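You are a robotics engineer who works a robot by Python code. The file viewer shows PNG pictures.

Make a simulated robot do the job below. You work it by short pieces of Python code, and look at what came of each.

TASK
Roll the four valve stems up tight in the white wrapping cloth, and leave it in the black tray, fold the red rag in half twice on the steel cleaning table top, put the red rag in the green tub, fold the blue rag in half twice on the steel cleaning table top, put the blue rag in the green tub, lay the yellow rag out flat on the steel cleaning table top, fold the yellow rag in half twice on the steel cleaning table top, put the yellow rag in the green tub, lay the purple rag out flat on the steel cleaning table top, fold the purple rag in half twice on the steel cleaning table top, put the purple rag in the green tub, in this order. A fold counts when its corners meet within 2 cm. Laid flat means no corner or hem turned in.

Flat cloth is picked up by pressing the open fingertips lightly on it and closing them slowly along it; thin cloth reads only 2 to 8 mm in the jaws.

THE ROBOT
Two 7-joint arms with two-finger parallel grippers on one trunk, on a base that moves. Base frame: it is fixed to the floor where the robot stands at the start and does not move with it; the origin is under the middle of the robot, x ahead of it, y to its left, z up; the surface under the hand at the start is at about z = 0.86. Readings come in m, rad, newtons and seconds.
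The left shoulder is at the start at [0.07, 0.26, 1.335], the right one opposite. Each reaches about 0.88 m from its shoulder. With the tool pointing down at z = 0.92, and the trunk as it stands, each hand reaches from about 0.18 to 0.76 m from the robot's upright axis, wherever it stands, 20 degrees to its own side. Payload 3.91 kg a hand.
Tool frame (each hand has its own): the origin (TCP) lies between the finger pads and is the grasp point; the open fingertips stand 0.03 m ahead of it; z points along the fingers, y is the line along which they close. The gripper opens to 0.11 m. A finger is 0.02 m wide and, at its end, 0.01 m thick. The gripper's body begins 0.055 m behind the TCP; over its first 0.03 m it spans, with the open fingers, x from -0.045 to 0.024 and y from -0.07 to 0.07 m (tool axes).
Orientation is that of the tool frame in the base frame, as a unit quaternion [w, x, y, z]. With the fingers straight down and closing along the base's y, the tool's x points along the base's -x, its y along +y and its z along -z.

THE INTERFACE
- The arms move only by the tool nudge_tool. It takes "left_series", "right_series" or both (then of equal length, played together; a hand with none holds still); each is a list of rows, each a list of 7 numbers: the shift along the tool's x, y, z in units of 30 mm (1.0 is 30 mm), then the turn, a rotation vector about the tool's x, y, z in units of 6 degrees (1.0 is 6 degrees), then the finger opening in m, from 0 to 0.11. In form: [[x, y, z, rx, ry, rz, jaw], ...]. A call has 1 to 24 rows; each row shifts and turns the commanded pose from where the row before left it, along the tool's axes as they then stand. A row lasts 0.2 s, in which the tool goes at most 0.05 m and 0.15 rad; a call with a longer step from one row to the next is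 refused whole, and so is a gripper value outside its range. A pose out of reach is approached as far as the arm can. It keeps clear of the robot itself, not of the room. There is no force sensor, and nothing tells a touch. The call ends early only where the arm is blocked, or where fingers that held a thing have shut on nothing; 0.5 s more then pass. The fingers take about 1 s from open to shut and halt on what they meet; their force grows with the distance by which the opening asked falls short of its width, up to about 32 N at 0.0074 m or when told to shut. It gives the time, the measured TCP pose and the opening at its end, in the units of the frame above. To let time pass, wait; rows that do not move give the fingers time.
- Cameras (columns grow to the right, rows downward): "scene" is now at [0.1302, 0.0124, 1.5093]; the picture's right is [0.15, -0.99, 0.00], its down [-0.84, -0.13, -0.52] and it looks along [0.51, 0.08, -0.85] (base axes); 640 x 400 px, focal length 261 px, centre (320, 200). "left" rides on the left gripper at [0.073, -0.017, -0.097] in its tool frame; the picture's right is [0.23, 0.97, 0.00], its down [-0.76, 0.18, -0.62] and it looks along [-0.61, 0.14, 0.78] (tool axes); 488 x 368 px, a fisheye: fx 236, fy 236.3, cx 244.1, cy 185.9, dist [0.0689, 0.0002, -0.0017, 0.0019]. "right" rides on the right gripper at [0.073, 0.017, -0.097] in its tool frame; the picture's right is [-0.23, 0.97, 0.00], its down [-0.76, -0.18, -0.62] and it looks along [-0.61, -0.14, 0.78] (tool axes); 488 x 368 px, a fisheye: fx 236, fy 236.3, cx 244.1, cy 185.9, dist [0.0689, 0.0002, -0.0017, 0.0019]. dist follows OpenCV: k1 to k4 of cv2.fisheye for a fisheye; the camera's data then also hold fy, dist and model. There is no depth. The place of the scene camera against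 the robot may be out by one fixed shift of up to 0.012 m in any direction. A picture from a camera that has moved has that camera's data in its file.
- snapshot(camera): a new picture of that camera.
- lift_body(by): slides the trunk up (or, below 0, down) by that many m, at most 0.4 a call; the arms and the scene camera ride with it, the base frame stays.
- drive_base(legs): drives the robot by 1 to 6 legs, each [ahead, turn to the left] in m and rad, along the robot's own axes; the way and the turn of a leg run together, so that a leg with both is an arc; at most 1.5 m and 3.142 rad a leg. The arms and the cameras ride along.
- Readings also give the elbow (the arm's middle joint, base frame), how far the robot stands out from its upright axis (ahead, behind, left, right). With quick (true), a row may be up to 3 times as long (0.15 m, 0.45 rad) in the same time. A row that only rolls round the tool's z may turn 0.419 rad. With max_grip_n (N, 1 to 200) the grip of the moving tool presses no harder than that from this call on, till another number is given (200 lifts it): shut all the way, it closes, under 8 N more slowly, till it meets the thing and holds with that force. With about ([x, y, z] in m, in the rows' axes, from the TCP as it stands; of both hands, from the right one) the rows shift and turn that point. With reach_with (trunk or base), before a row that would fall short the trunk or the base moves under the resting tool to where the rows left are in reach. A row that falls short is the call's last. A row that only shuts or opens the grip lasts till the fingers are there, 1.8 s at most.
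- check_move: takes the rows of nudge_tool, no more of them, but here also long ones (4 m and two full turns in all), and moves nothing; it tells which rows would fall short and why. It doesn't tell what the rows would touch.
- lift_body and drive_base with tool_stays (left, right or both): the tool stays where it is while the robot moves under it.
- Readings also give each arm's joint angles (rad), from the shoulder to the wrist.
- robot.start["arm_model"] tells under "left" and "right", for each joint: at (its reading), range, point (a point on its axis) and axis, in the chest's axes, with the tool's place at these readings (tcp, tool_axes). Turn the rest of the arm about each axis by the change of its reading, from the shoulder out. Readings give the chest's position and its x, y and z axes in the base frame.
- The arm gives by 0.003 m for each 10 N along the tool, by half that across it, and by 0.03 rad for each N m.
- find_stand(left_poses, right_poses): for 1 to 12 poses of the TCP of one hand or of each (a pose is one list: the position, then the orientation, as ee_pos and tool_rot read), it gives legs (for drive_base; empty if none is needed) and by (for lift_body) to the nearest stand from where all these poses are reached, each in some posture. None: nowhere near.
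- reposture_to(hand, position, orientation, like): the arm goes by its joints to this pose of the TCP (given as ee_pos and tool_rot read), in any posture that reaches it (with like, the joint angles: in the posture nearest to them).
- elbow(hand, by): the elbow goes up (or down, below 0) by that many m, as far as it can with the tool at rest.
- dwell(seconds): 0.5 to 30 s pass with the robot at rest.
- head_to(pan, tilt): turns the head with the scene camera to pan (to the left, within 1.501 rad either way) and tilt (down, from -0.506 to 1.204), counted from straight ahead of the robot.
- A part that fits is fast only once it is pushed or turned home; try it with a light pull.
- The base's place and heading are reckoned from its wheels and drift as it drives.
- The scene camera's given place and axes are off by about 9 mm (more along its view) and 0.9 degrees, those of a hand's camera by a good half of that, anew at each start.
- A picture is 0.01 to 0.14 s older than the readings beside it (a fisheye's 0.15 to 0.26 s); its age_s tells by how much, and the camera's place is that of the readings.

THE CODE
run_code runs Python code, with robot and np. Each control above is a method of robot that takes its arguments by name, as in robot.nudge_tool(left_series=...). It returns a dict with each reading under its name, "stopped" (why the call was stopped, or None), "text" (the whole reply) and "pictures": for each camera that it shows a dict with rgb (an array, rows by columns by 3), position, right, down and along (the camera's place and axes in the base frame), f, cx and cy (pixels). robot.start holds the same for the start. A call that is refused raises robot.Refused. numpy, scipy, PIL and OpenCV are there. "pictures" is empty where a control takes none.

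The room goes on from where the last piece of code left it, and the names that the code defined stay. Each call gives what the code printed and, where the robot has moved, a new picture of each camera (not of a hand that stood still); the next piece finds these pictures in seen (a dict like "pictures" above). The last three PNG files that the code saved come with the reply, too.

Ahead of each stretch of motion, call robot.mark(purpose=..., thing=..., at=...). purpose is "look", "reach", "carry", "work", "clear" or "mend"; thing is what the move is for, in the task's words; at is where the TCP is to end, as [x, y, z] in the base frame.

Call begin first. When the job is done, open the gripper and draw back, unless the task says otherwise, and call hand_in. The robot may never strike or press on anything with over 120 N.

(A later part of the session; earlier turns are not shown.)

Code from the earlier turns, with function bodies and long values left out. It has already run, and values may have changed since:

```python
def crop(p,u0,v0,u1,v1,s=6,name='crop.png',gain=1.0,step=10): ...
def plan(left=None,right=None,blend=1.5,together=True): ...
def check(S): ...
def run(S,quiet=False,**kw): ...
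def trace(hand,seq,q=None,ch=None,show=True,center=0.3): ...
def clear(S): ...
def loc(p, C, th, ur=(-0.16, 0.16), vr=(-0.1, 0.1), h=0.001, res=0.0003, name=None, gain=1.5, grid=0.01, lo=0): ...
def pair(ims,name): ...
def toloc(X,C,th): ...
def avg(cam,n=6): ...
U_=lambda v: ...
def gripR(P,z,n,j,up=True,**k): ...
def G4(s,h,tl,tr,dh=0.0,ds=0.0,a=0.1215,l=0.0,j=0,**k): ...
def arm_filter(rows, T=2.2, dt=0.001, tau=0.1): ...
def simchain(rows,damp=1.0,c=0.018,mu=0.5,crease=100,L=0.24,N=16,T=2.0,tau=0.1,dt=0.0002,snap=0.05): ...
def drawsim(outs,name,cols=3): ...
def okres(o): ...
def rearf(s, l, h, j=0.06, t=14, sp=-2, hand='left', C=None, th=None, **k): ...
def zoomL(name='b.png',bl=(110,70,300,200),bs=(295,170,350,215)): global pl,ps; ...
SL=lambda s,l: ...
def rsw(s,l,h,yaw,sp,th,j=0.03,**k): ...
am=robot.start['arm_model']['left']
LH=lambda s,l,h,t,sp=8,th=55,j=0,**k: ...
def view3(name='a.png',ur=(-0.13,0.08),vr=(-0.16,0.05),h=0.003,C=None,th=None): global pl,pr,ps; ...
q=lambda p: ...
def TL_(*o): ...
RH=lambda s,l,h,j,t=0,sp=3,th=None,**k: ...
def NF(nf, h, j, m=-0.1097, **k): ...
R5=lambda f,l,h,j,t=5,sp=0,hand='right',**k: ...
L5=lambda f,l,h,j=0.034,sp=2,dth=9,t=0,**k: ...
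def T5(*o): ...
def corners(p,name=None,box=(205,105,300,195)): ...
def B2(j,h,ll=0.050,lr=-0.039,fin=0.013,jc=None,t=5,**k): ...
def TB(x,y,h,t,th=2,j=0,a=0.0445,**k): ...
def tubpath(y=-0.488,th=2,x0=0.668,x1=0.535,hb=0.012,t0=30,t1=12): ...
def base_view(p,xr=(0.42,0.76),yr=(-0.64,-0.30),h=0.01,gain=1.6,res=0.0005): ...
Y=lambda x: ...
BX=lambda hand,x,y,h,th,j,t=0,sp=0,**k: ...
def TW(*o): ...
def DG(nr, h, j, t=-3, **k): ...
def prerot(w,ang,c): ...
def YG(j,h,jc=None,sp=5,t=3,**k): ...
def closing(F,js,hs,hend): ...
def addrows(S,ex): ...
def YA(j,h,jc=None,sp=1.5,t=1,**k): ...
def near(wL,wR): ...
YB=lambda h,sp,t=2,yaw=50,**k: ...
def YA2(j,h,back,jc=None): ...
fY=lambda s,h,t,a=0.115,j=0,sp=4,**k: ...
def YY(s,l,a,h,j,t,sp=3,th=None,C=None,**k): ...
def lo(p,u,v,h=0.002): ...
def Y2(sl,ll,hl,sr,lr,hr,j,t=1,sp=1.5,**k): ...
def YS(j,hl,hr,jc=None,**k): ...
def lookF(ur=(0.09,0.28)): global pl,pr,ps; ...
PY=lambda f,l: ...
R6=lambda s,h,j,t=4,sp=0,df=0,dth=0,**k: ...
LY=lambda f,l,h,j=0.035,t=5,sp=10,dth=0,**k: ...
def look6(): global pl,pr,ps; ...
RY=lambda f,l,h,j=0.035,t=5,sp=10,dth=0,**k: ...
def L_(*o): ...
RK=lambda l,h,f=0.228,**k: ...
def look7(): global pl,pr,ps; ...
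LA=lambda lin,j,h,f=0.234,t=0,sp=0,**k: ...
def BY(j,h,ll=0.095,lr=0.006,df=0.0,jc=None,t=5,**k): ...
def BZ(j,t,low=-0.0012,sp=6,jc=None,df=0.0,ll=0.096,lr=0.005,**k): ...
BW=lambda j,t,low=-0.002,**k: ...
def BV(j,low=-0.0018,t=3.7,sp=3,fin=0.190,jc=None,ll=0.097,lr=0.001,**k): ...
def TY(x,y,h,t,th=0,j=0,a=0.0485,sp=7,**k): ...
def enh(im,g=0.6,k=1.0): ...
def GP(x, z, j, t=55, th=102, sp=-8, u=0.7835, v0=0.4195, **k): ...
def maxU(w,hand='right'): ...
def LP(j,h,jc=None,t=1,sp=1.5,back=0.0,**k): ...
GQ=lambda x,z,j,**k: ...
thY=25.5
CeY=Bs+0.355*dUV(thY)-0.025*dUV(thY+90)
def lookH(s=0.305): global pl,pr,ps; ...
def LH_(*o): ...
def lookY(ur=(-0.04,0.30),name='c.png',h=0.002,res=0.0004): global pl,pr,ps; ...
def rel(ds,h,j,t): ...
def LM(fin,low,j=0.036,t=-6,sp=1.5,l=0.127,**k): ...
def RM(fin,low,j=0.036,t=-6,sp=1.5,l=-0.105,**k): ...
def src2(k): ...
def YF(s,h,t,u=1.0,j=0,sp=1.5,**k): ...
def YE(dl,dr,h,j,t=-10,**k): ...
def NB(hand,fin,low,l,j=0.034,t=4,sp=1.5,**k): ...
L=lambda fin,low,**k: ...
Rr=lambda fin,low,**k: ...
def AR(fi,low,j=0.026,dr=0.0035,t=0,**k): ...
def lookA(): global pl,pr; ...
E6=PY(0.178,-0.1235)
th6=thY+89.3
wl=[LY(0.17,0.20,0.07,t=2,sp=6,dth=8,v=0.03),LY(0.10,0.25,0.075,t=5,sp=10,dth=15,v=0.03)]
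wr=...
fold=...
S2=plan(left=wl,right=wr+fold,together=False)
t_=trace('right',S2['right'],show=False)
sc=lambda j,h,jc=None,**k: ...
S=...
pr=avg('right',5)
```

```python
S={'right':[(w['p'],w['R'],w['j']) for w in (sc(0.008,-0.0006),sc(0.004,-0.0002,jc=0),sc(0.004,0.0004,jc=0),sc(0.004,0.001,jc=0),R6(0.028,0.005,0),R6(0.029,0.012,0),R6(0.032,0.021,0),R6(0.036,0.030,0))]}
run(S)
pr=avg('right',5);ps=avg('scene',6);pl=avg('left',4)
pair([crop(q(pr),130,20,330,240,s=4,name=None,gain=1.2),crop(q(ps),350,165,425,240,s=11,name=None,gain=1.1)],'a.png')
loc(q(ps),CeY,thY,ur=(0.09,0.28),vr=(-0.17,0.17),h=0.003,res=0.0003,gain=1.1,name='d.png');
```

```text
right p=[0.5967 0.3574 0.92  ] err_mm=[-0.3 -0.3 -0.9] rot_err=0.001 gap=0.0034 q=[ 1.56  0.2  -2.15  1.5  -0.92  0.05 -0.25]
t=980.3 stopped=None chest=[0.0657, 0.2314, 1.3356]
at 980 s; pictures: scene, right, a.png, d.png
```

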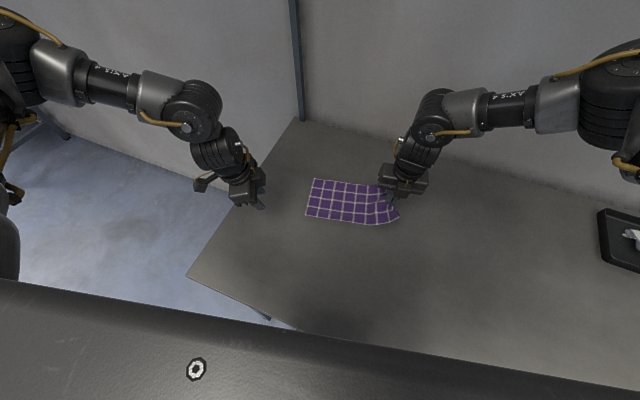

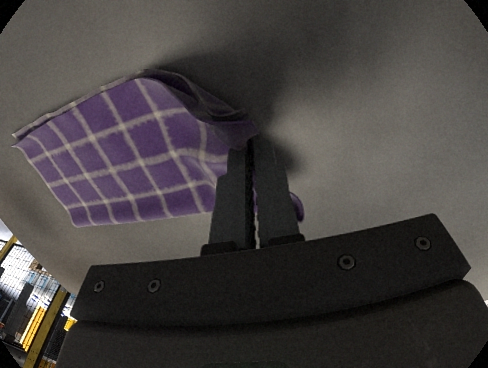

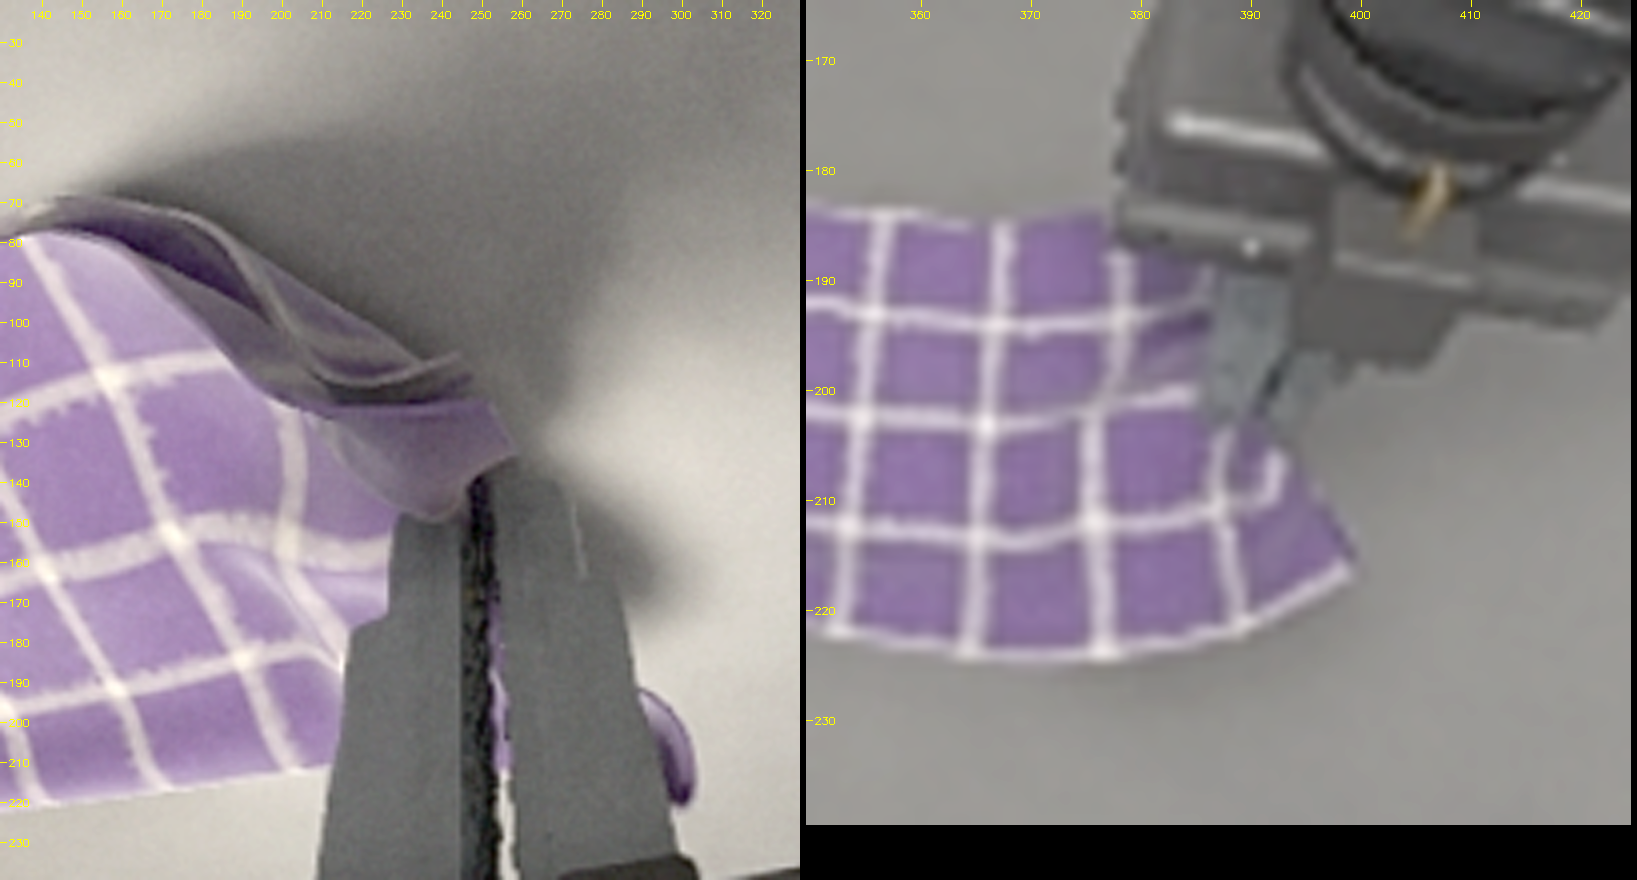

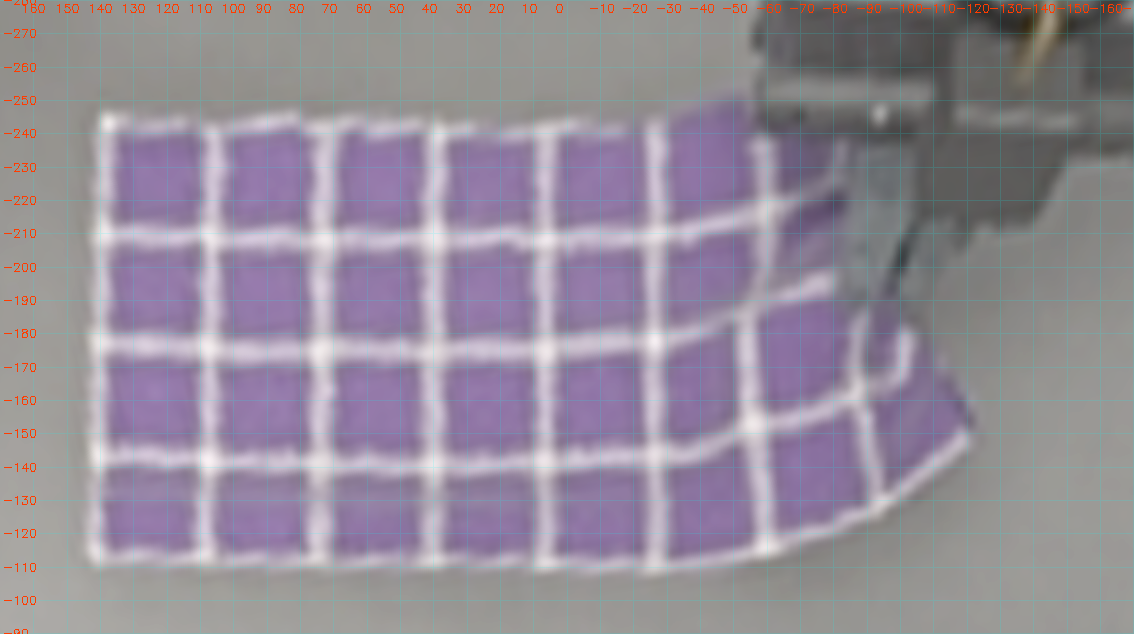

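```python
fold=[R6(0.066,0.070,0,t=4,v=0.024),R6(0.100,0.099,0,t=4,sp=-1,v=0.024),R6(0.128,0.106,0,t=3,sp=-2,v=0.022),R6(0.159,0.094,0,t=2,sp=-3,v=0.022),R6(0.186,0.072,0,t=0,sp=-4,v=0.02),R6(0.200,0.058,0,t=-2,sp=-4,v=0.014)]
S=plan(right=fold);print(len(S['right']),check(S),clear(S).min())
robot.mark(purpose='work',thing='purple rag',at=[float(x) for x in R6(0.223,0.014,0)['p']])
run(S);look6()
crop(q(pl),170,130,330,240,s=7,name='b.png');
```

```text
12 every row is in reach 0.073
right p=[0.5253 0.5085 0.9487] err_mm=[ 0.3 -0.1 -0.2] rot_err=0.004 gap=0.0034 q=[ 1.57 -0.27 -2.13  1.14 -1.08  0.16 -0.1 ]
t=983.1 stopped=None chest=[0.0658, 0.2315, 1.3352]
at 983 s; pictures: scene, right, a.png, d.png, b.png
```

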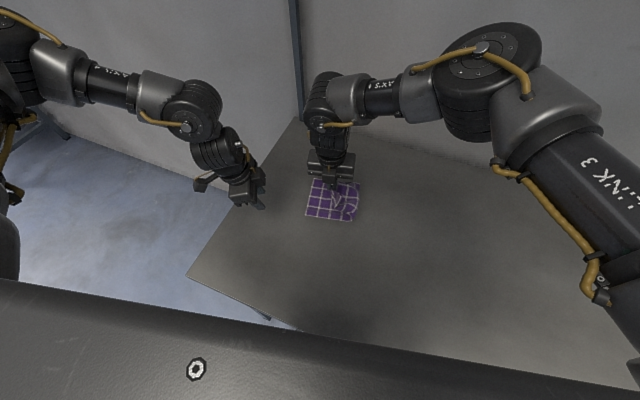

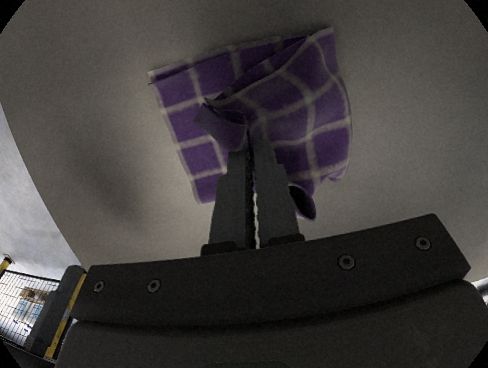

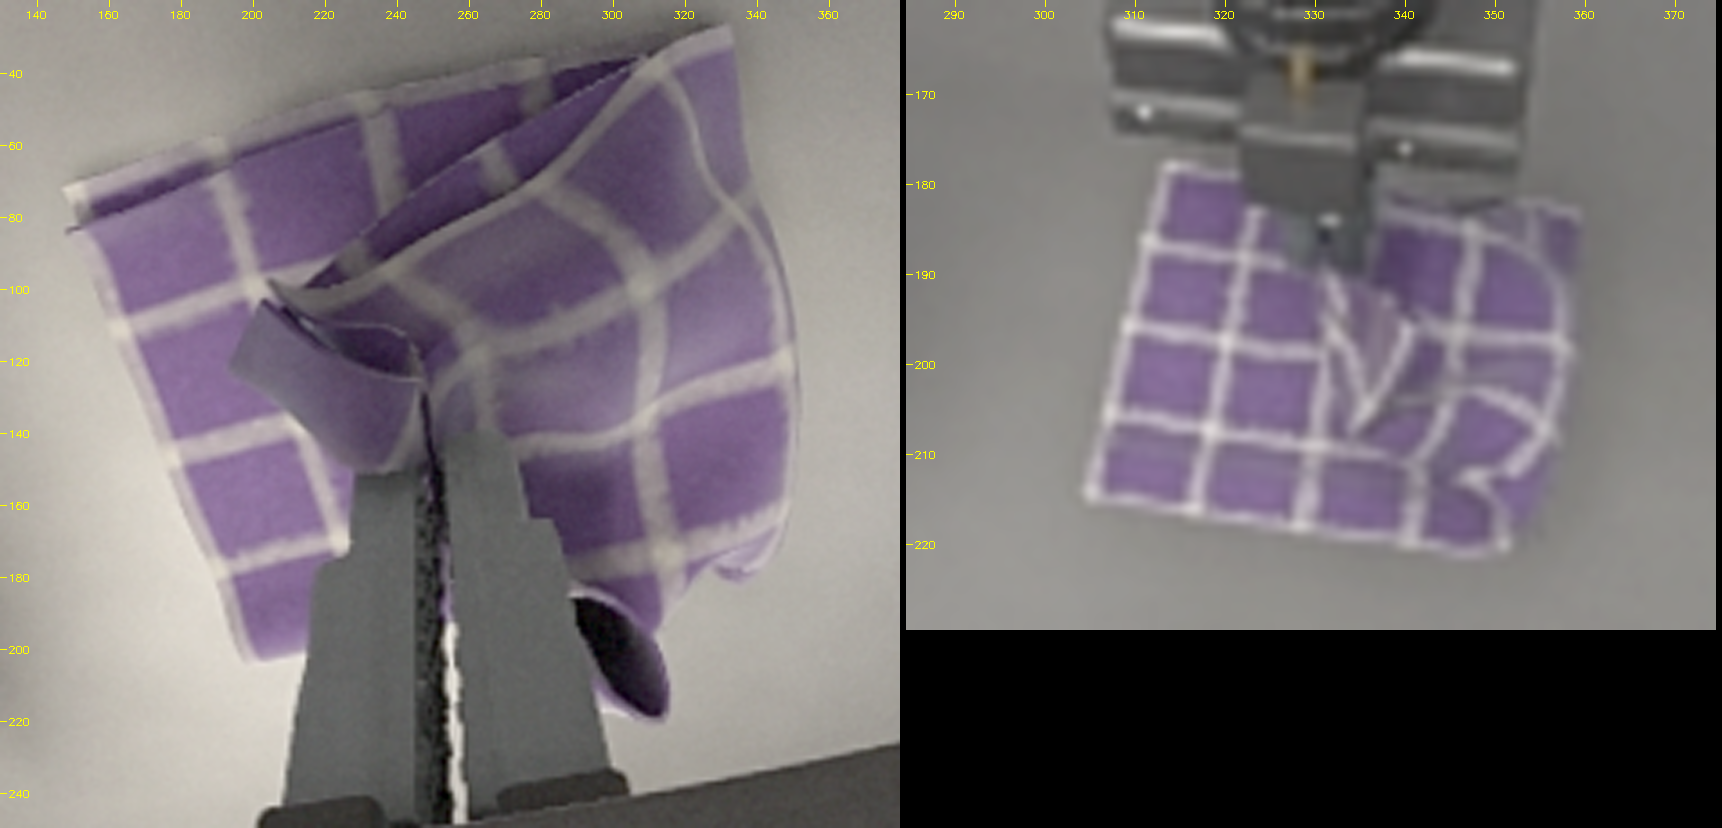

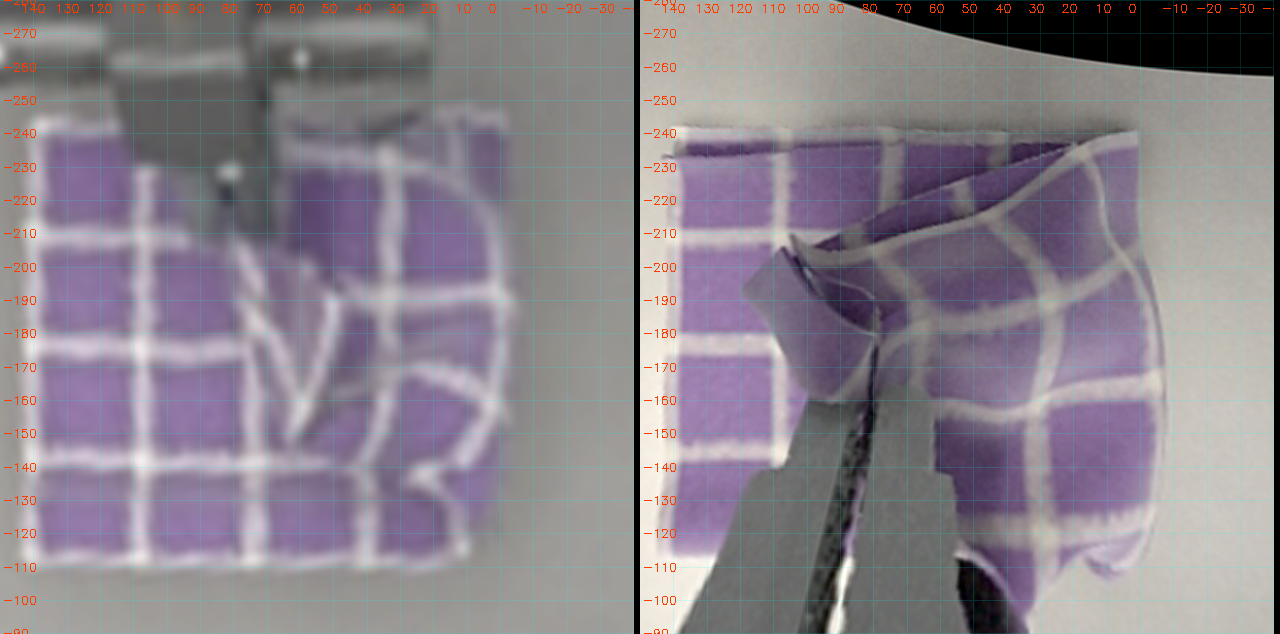

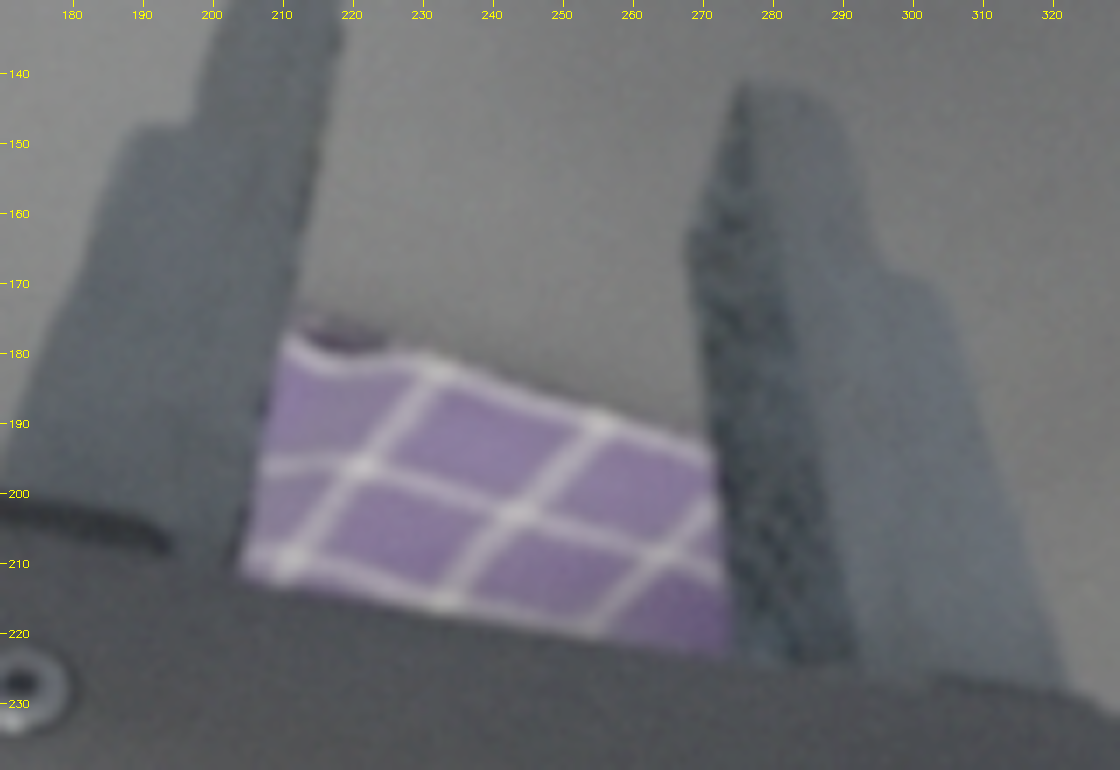

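```python
fold=[R6(0.213,0.046,0,t=-3,sp=-5,dth=2,v=0.012,rv=0.06),R6(0.223,0.030,0,t=-4,sp=-6,dth=4,v=0.01,rv=0.06)]
S=plan(right=fold);print(len(S['right']),check(S),clear(S).min());print(trace('right',S['right'],show=False)[-1].round(2))
assert 'every' in check(S)
run(S);look6()
```

```text
5 every row is in reach 0.059
[ 1.41 -0.34 -1.99  0.91 -1.22 -0.02 -0.33  0.02  0.  ]
right p=[0.5139 0.5292 0.9201] err_mm=[-0.  -0.5 -0.7] rot_err=0.002 gap=0.0034 q=[ 1.47 -0.37 -2.12  0.96 -1.13  0.08 -0.23]
t=984.5 stopped=None chest=[0.0659, 0.2314, 1.3359]
at 985 s; pictures: scene, right, a.png, d.png
```

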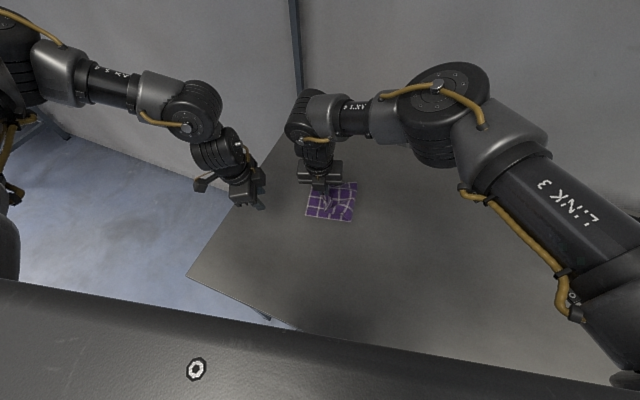

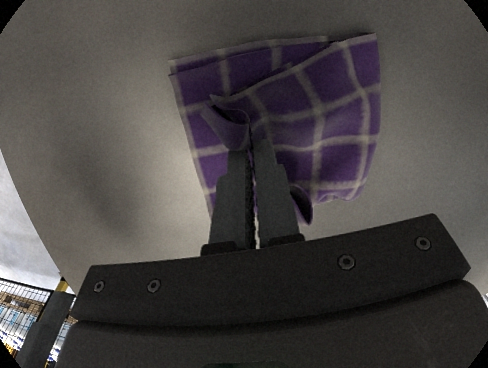

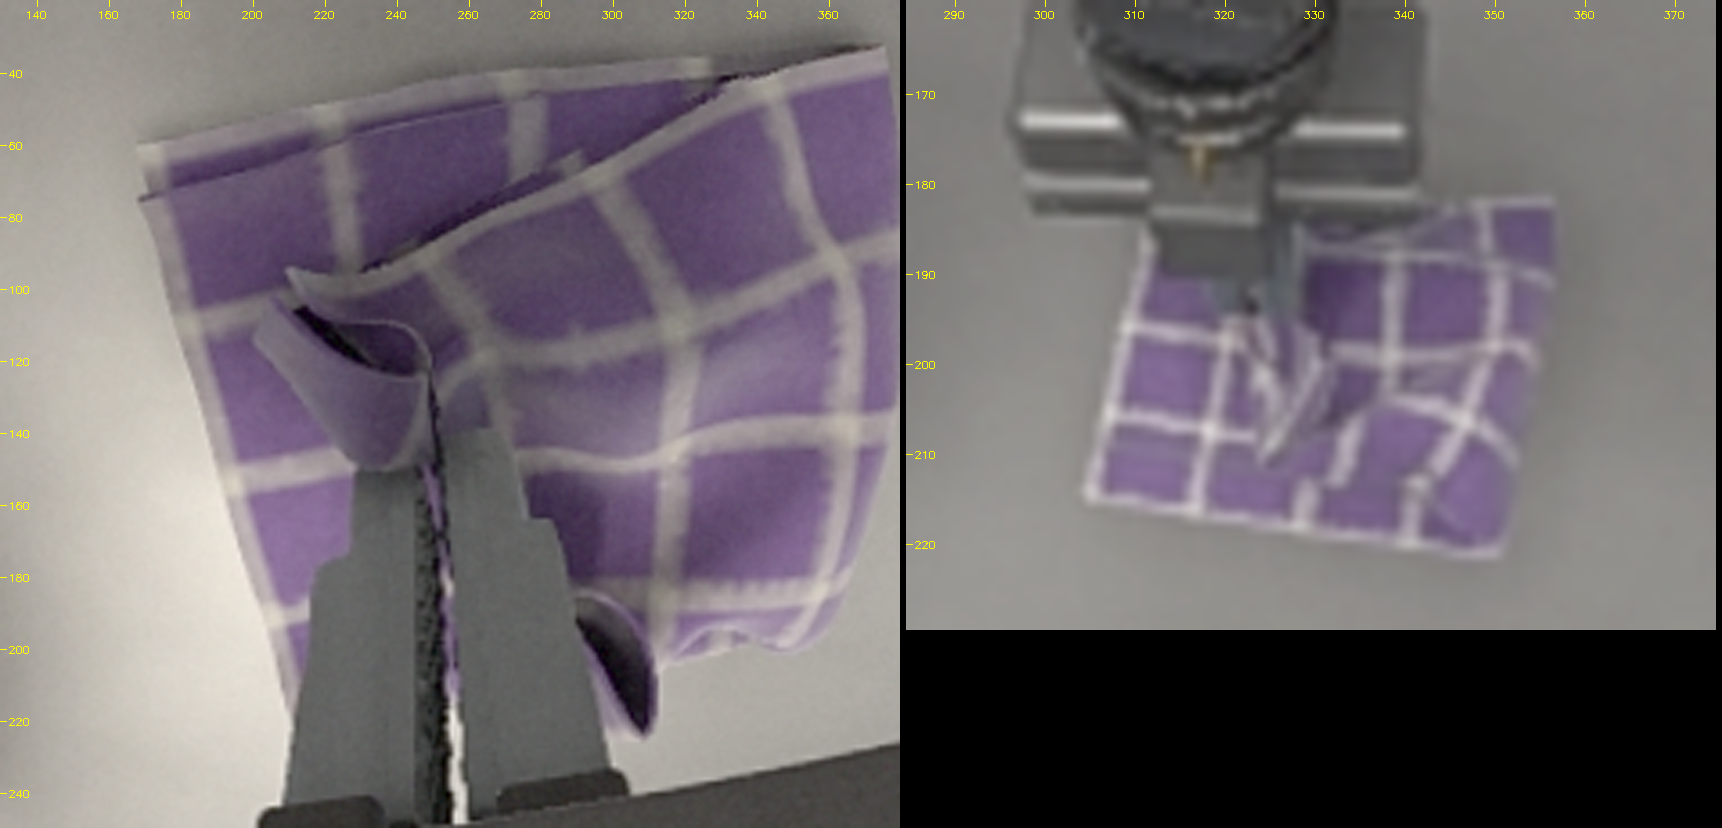

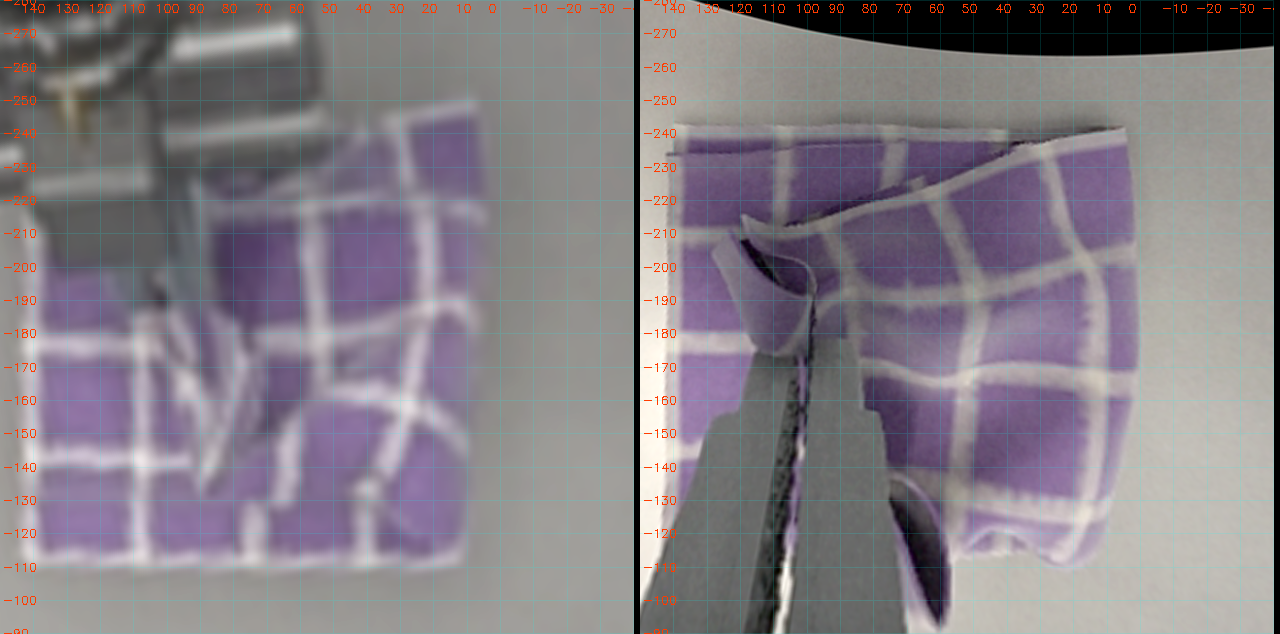

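```python
print([np.round(j['range'],2).tolist() for j in robot.start['arm_model']['right']['joints']] if isinstance(robot.start['arm_model']['right'],dict) and 'joints' in robot.start['arm_model']['right'] else {k:(np.round(v,2).tolist() if k=='range' else None) for k,v in robot.start['arm_model']['right'].items()})
fold=[R6(0.232,0.023,0,t=0,sp=-6,dth=4,v=0.008,rv=0.06),R6(0.238,0.015,0,t=3,sp=-6,dth=4,v=0.007,rv=0.06)]
rel6=[R6(0.242,0.015,0.010,t=4,sp=-6,dth=4),R6(0.249,0.016,0.020,t=6,sp=-6,dth=4),R6(0.257,0.017,0.028,t=8,sp=-6,dth=4),R6(0.264,0.019,0.030,t=10,sp=-6,dth=4),R6(0.266,0.029,0.032,t=11,sp=-6,dth=2),R6(0.258,0.046,0.034,t=9,sp=-5,dth=-1),R6(0.240,0.058,0.035,t=6,sp=-3,dth=-7)]
S=plan(right=fold);S2={'right':S['right']+[(w['p'],w['R'],w['j']) for w in rel6]}
print(len(S['right']),check(S2),clear(S2).min());print(trace('right',S2['right'],show=False).round(2))
```

```text
{'at': None, 'range': [[-1.15, 2.97], [-0.4, 2.57], [-2.57, 2.57], [0.03, 2.51], [-1.47, 1.47], [-2.01, 2.01], [-3.0, 3.0]], 'point': None, 'axis': None, 'slides': None, 'tcp': None, 'tool_axes': None}
5 every row is in reach 0.039
[[ 1.42 -0.34 -2.01  0.92 -1.19  0.   -0.31  0.11  0.  ]
 [ 1.39 -0.32 -1.95  0.92 -1.19 -0.05 -0.34  0.06  0.  ]
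 [ 1.37 -0.29 -1.91  0.93 -1.18 -0.08 -0.37  0.04  0.  ]
 [ 1.35 -0.28 -1.88  0.93 -1.17 -0.11 -0.39  0.03  0.  ]
 [ 1.34 -0.27 -1.86  0.93 -1.17 -0.13 -0.41  0.02  0.  ]
 [ 1.33 -0.26 -1.84  0.93 -1.16 -0.13 -0.42  0.02  0.  ]
 [ 1.32 -0.25 -1.82  0.94 -1.14 -0.14 -0.43  0.02  0.  ]
 [ 1.31 -0.24 -1.79  0.95 -1.12 -0.15 -0.44  0.02  0.  ]
 [ 1.3  -0.23 -1.77  0.96 -1.1  -0.15 -0.45  0.02  0.  ]
 [ 1.32 -0.22 -1.76  1.   -1.1  -0.16 -0.39  0.06  0.  ]
 [ 1.38 -0.23 -1.81  1.03 -1.13 -0.1  -0.27  0.11  0.  ]
 [ 1.45 -0.23 -1.89  1.05 -1.15  0.   -0.12  0.16  0.  ]]
at 985 s; pictures: scene
```

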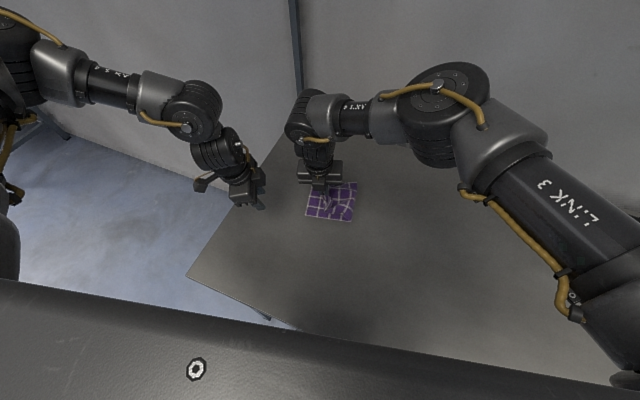

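```python
run(S);look6()
```

```text
right p=[0.5095 0.5404 0.9047] err_mm=[ 0.1  0.3 -1.1] rot_err=0.008 gap=0.0034 q=[ 1.43 -0.3  -2.09  1.   -1.02  0.05 -0.25]
t=985.9 stopped=None chest=[0.0658, 0.2316, 1.3359]
at 986 s; pictures: scene, right, a.png, d.png
```

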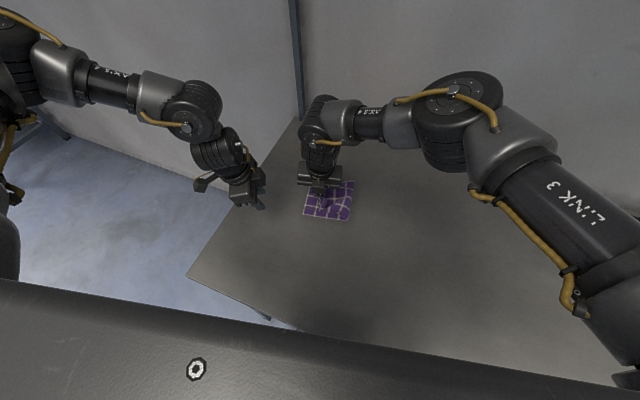

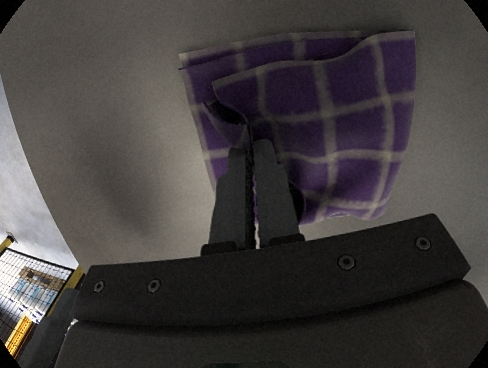

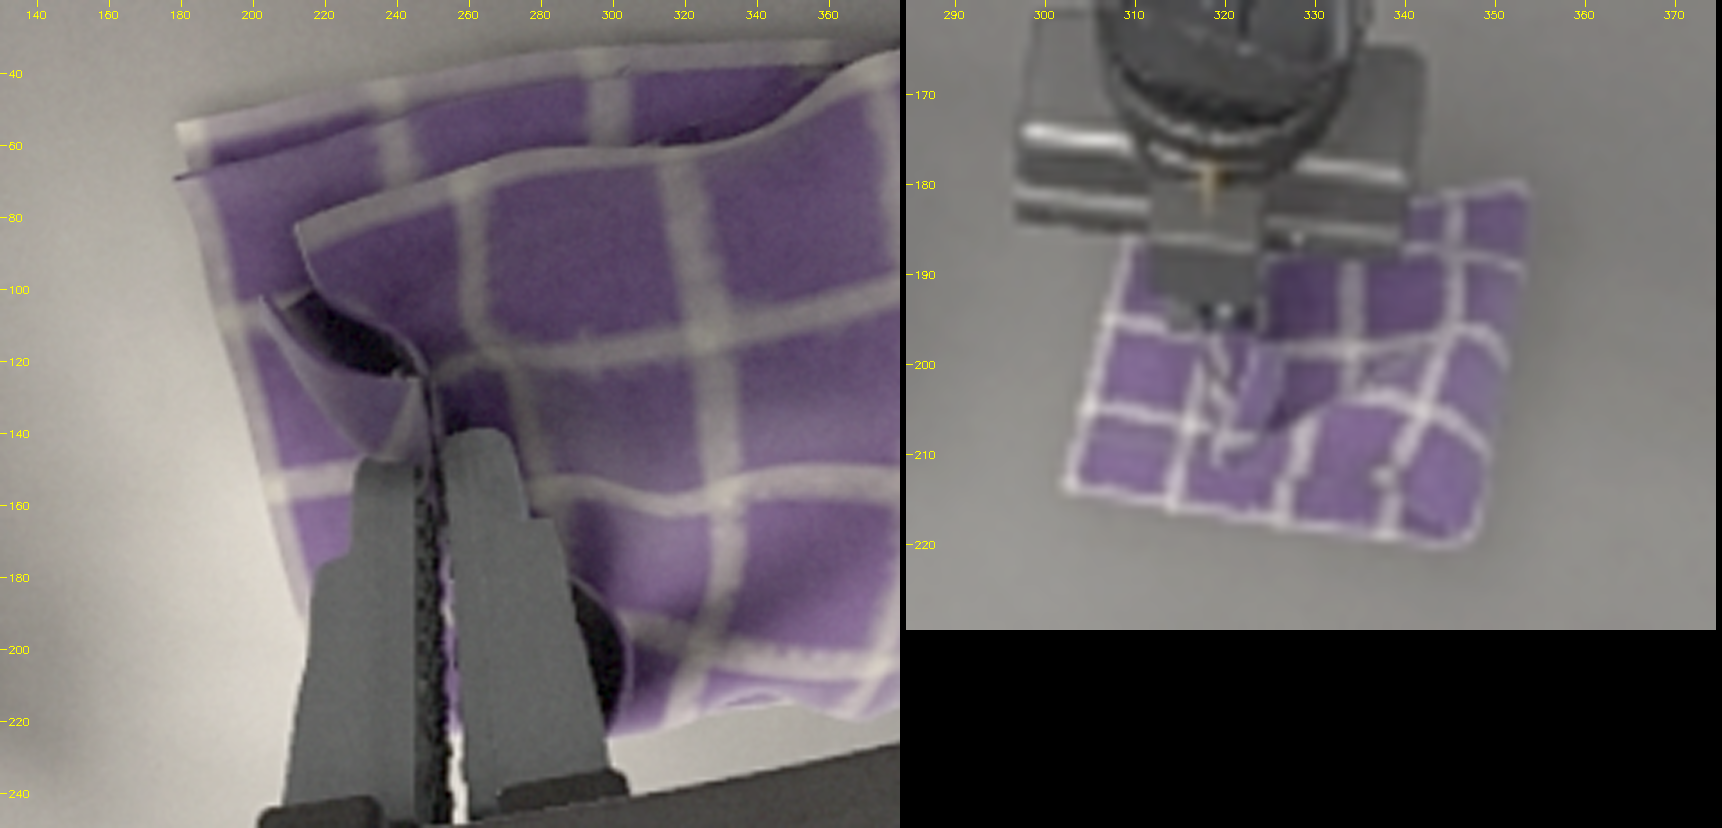

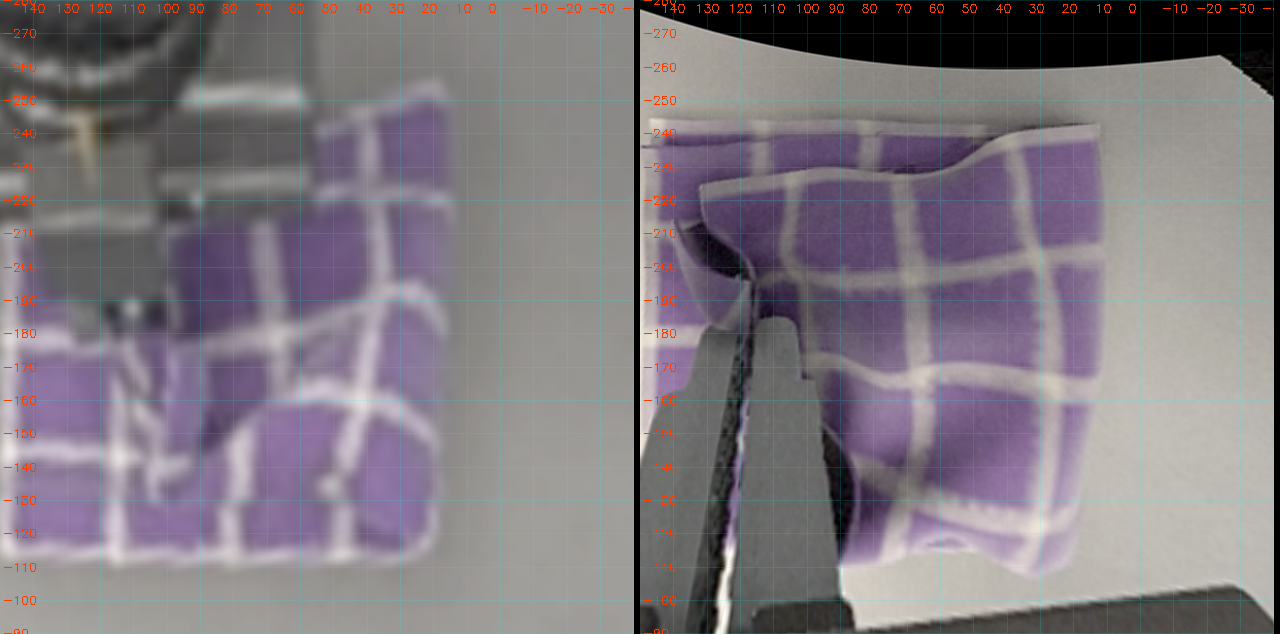

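```python
ws=[R6(0.2385,0.010,0,t=3,sp=-5,dth=4),R6(0.239,0.0065,0,t=3,sp=-4,dth=4),R6(0.2395,0.0052,0,t=3,sp=-4,dth=4),R6(0.243,0.0052,0,t=4,sp=-4,dth=4,df=0.001),R6(0.2465,0.0054,0,t=5,sp=-4,dth=4,df=0.002)]
S={'right':[(w['p'],w['R'],w['j']) for w in ws]};print(check(S),clear(S).min());print(toloc(ws[-1]['p']+0.03*ws[-1]['R'][:,2],CeY,thY))
run(S);look6()
```

```text
every row is in reach 0.064
[0.183  0.123  0.0054]
right p=[0.509  0.5483 0.8957] err_mm=[-0.1  0.1 -0.5] rot_err=0.002 gap=0.0031 q=[ 1.4  -0.32 -2.1   0.91 -0.99  0.11 -0.3 ]
t=987.5 stopped=None chest=[0.0658, 0.2315, 1.3359]
at 988 s; pictures: scene, right, a.png, d.png
```

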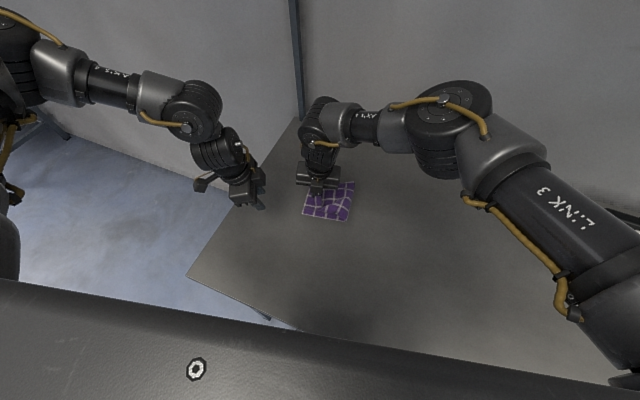

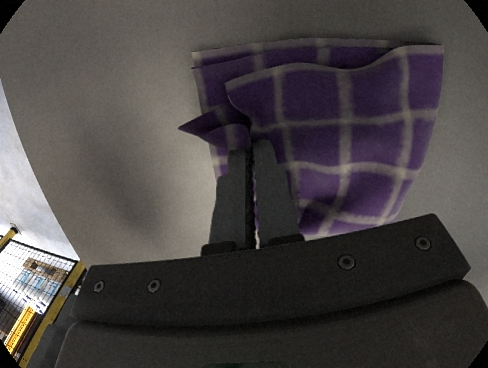

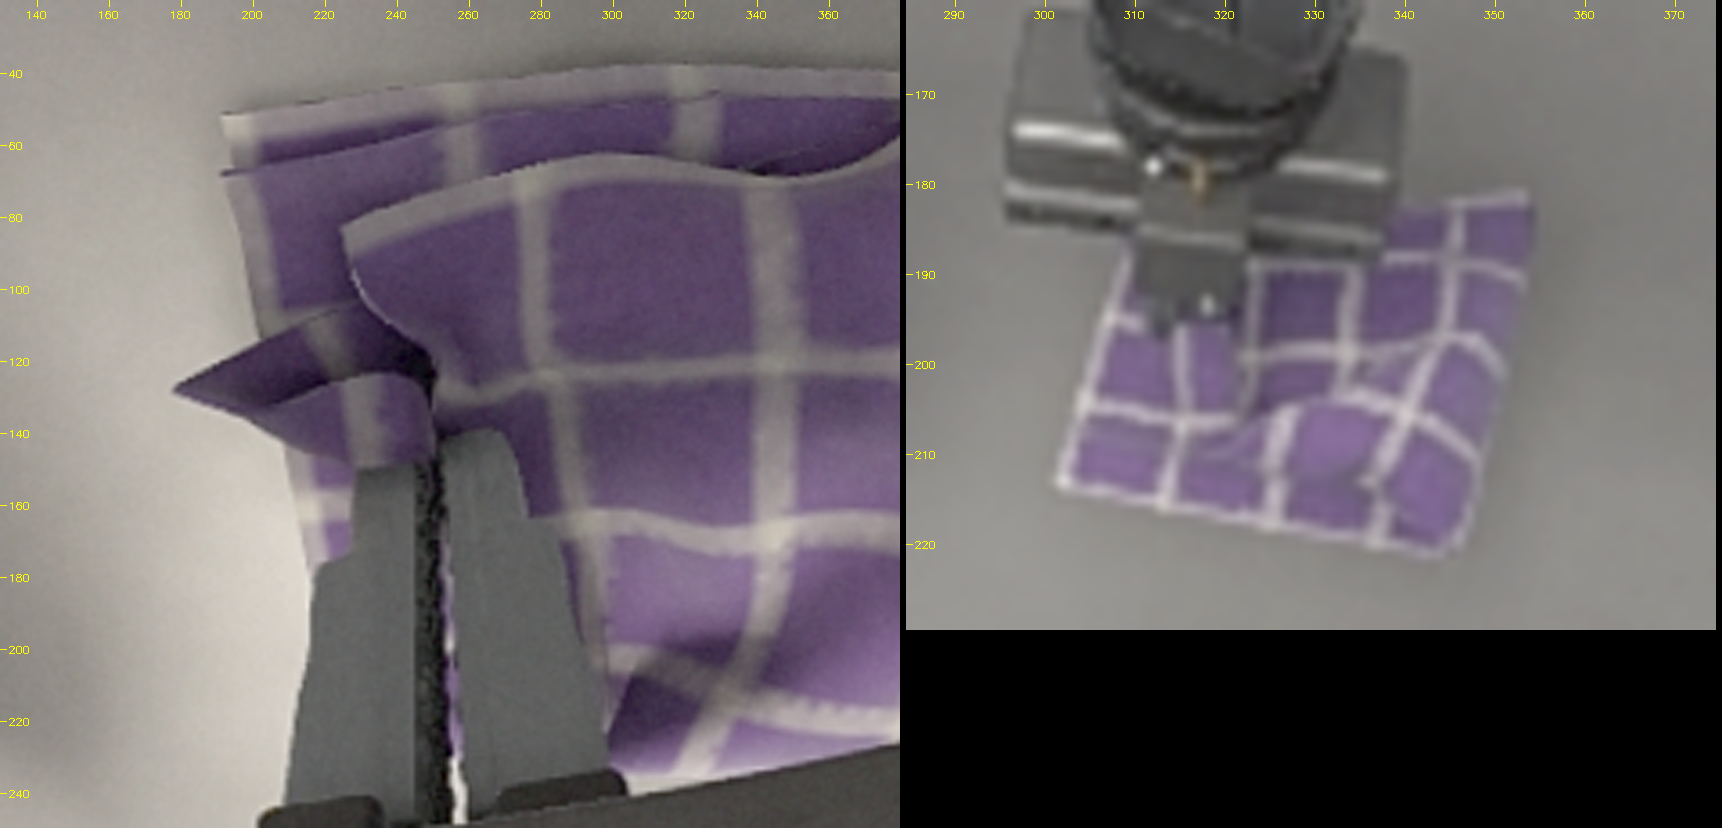

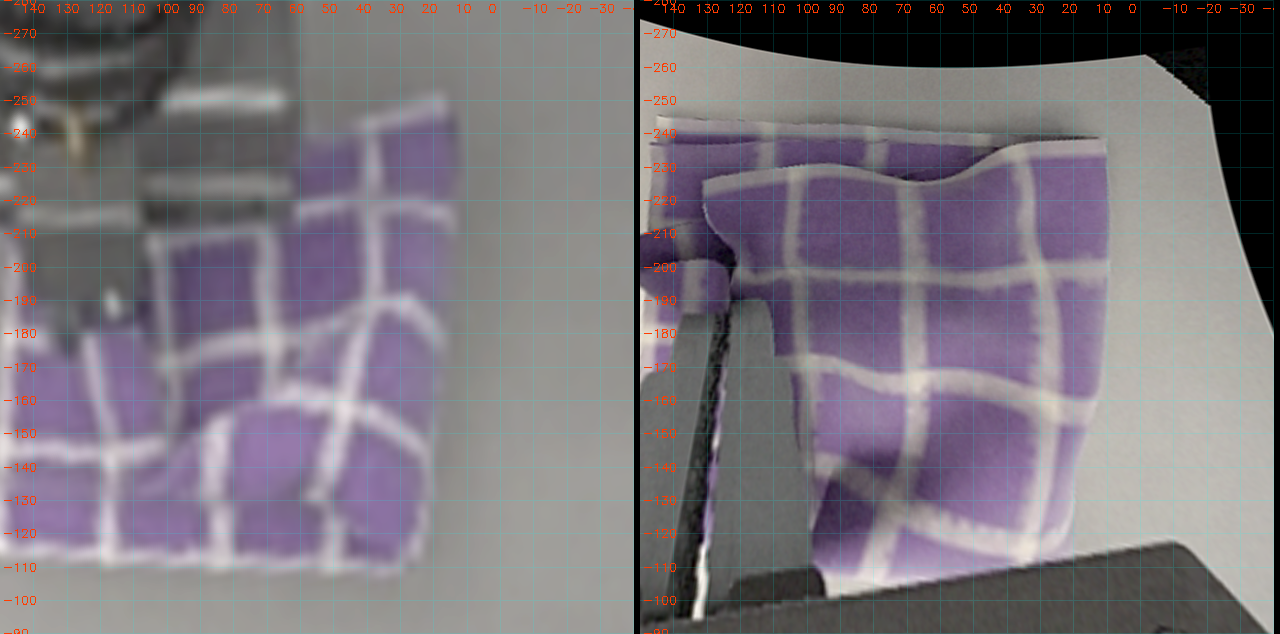

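```python
ps=avg('scene',16);pr=avg('right',8);pl=avg('left',10)
crop(q(ps),296,175,360,226,s=20,name='a.png',gain=1.15,step=5)
crop(q(pr),165,25,455,255,s=5,name='b.png',gain=1.2,step=20)
crop(q(pl),190,155,330,235,s=9,name='c.png',gain=1.1)
for p in (pl,ps,pr): print(toloc(p['position'],CeY,thY))
```

```text
[0.0507 0.3371 0.1921]
[-0.2269  0.0395  0.6524]
[0.2467 0.1041 0.1293]
at 988 s; pictures: a.png, b.png, c.png
```

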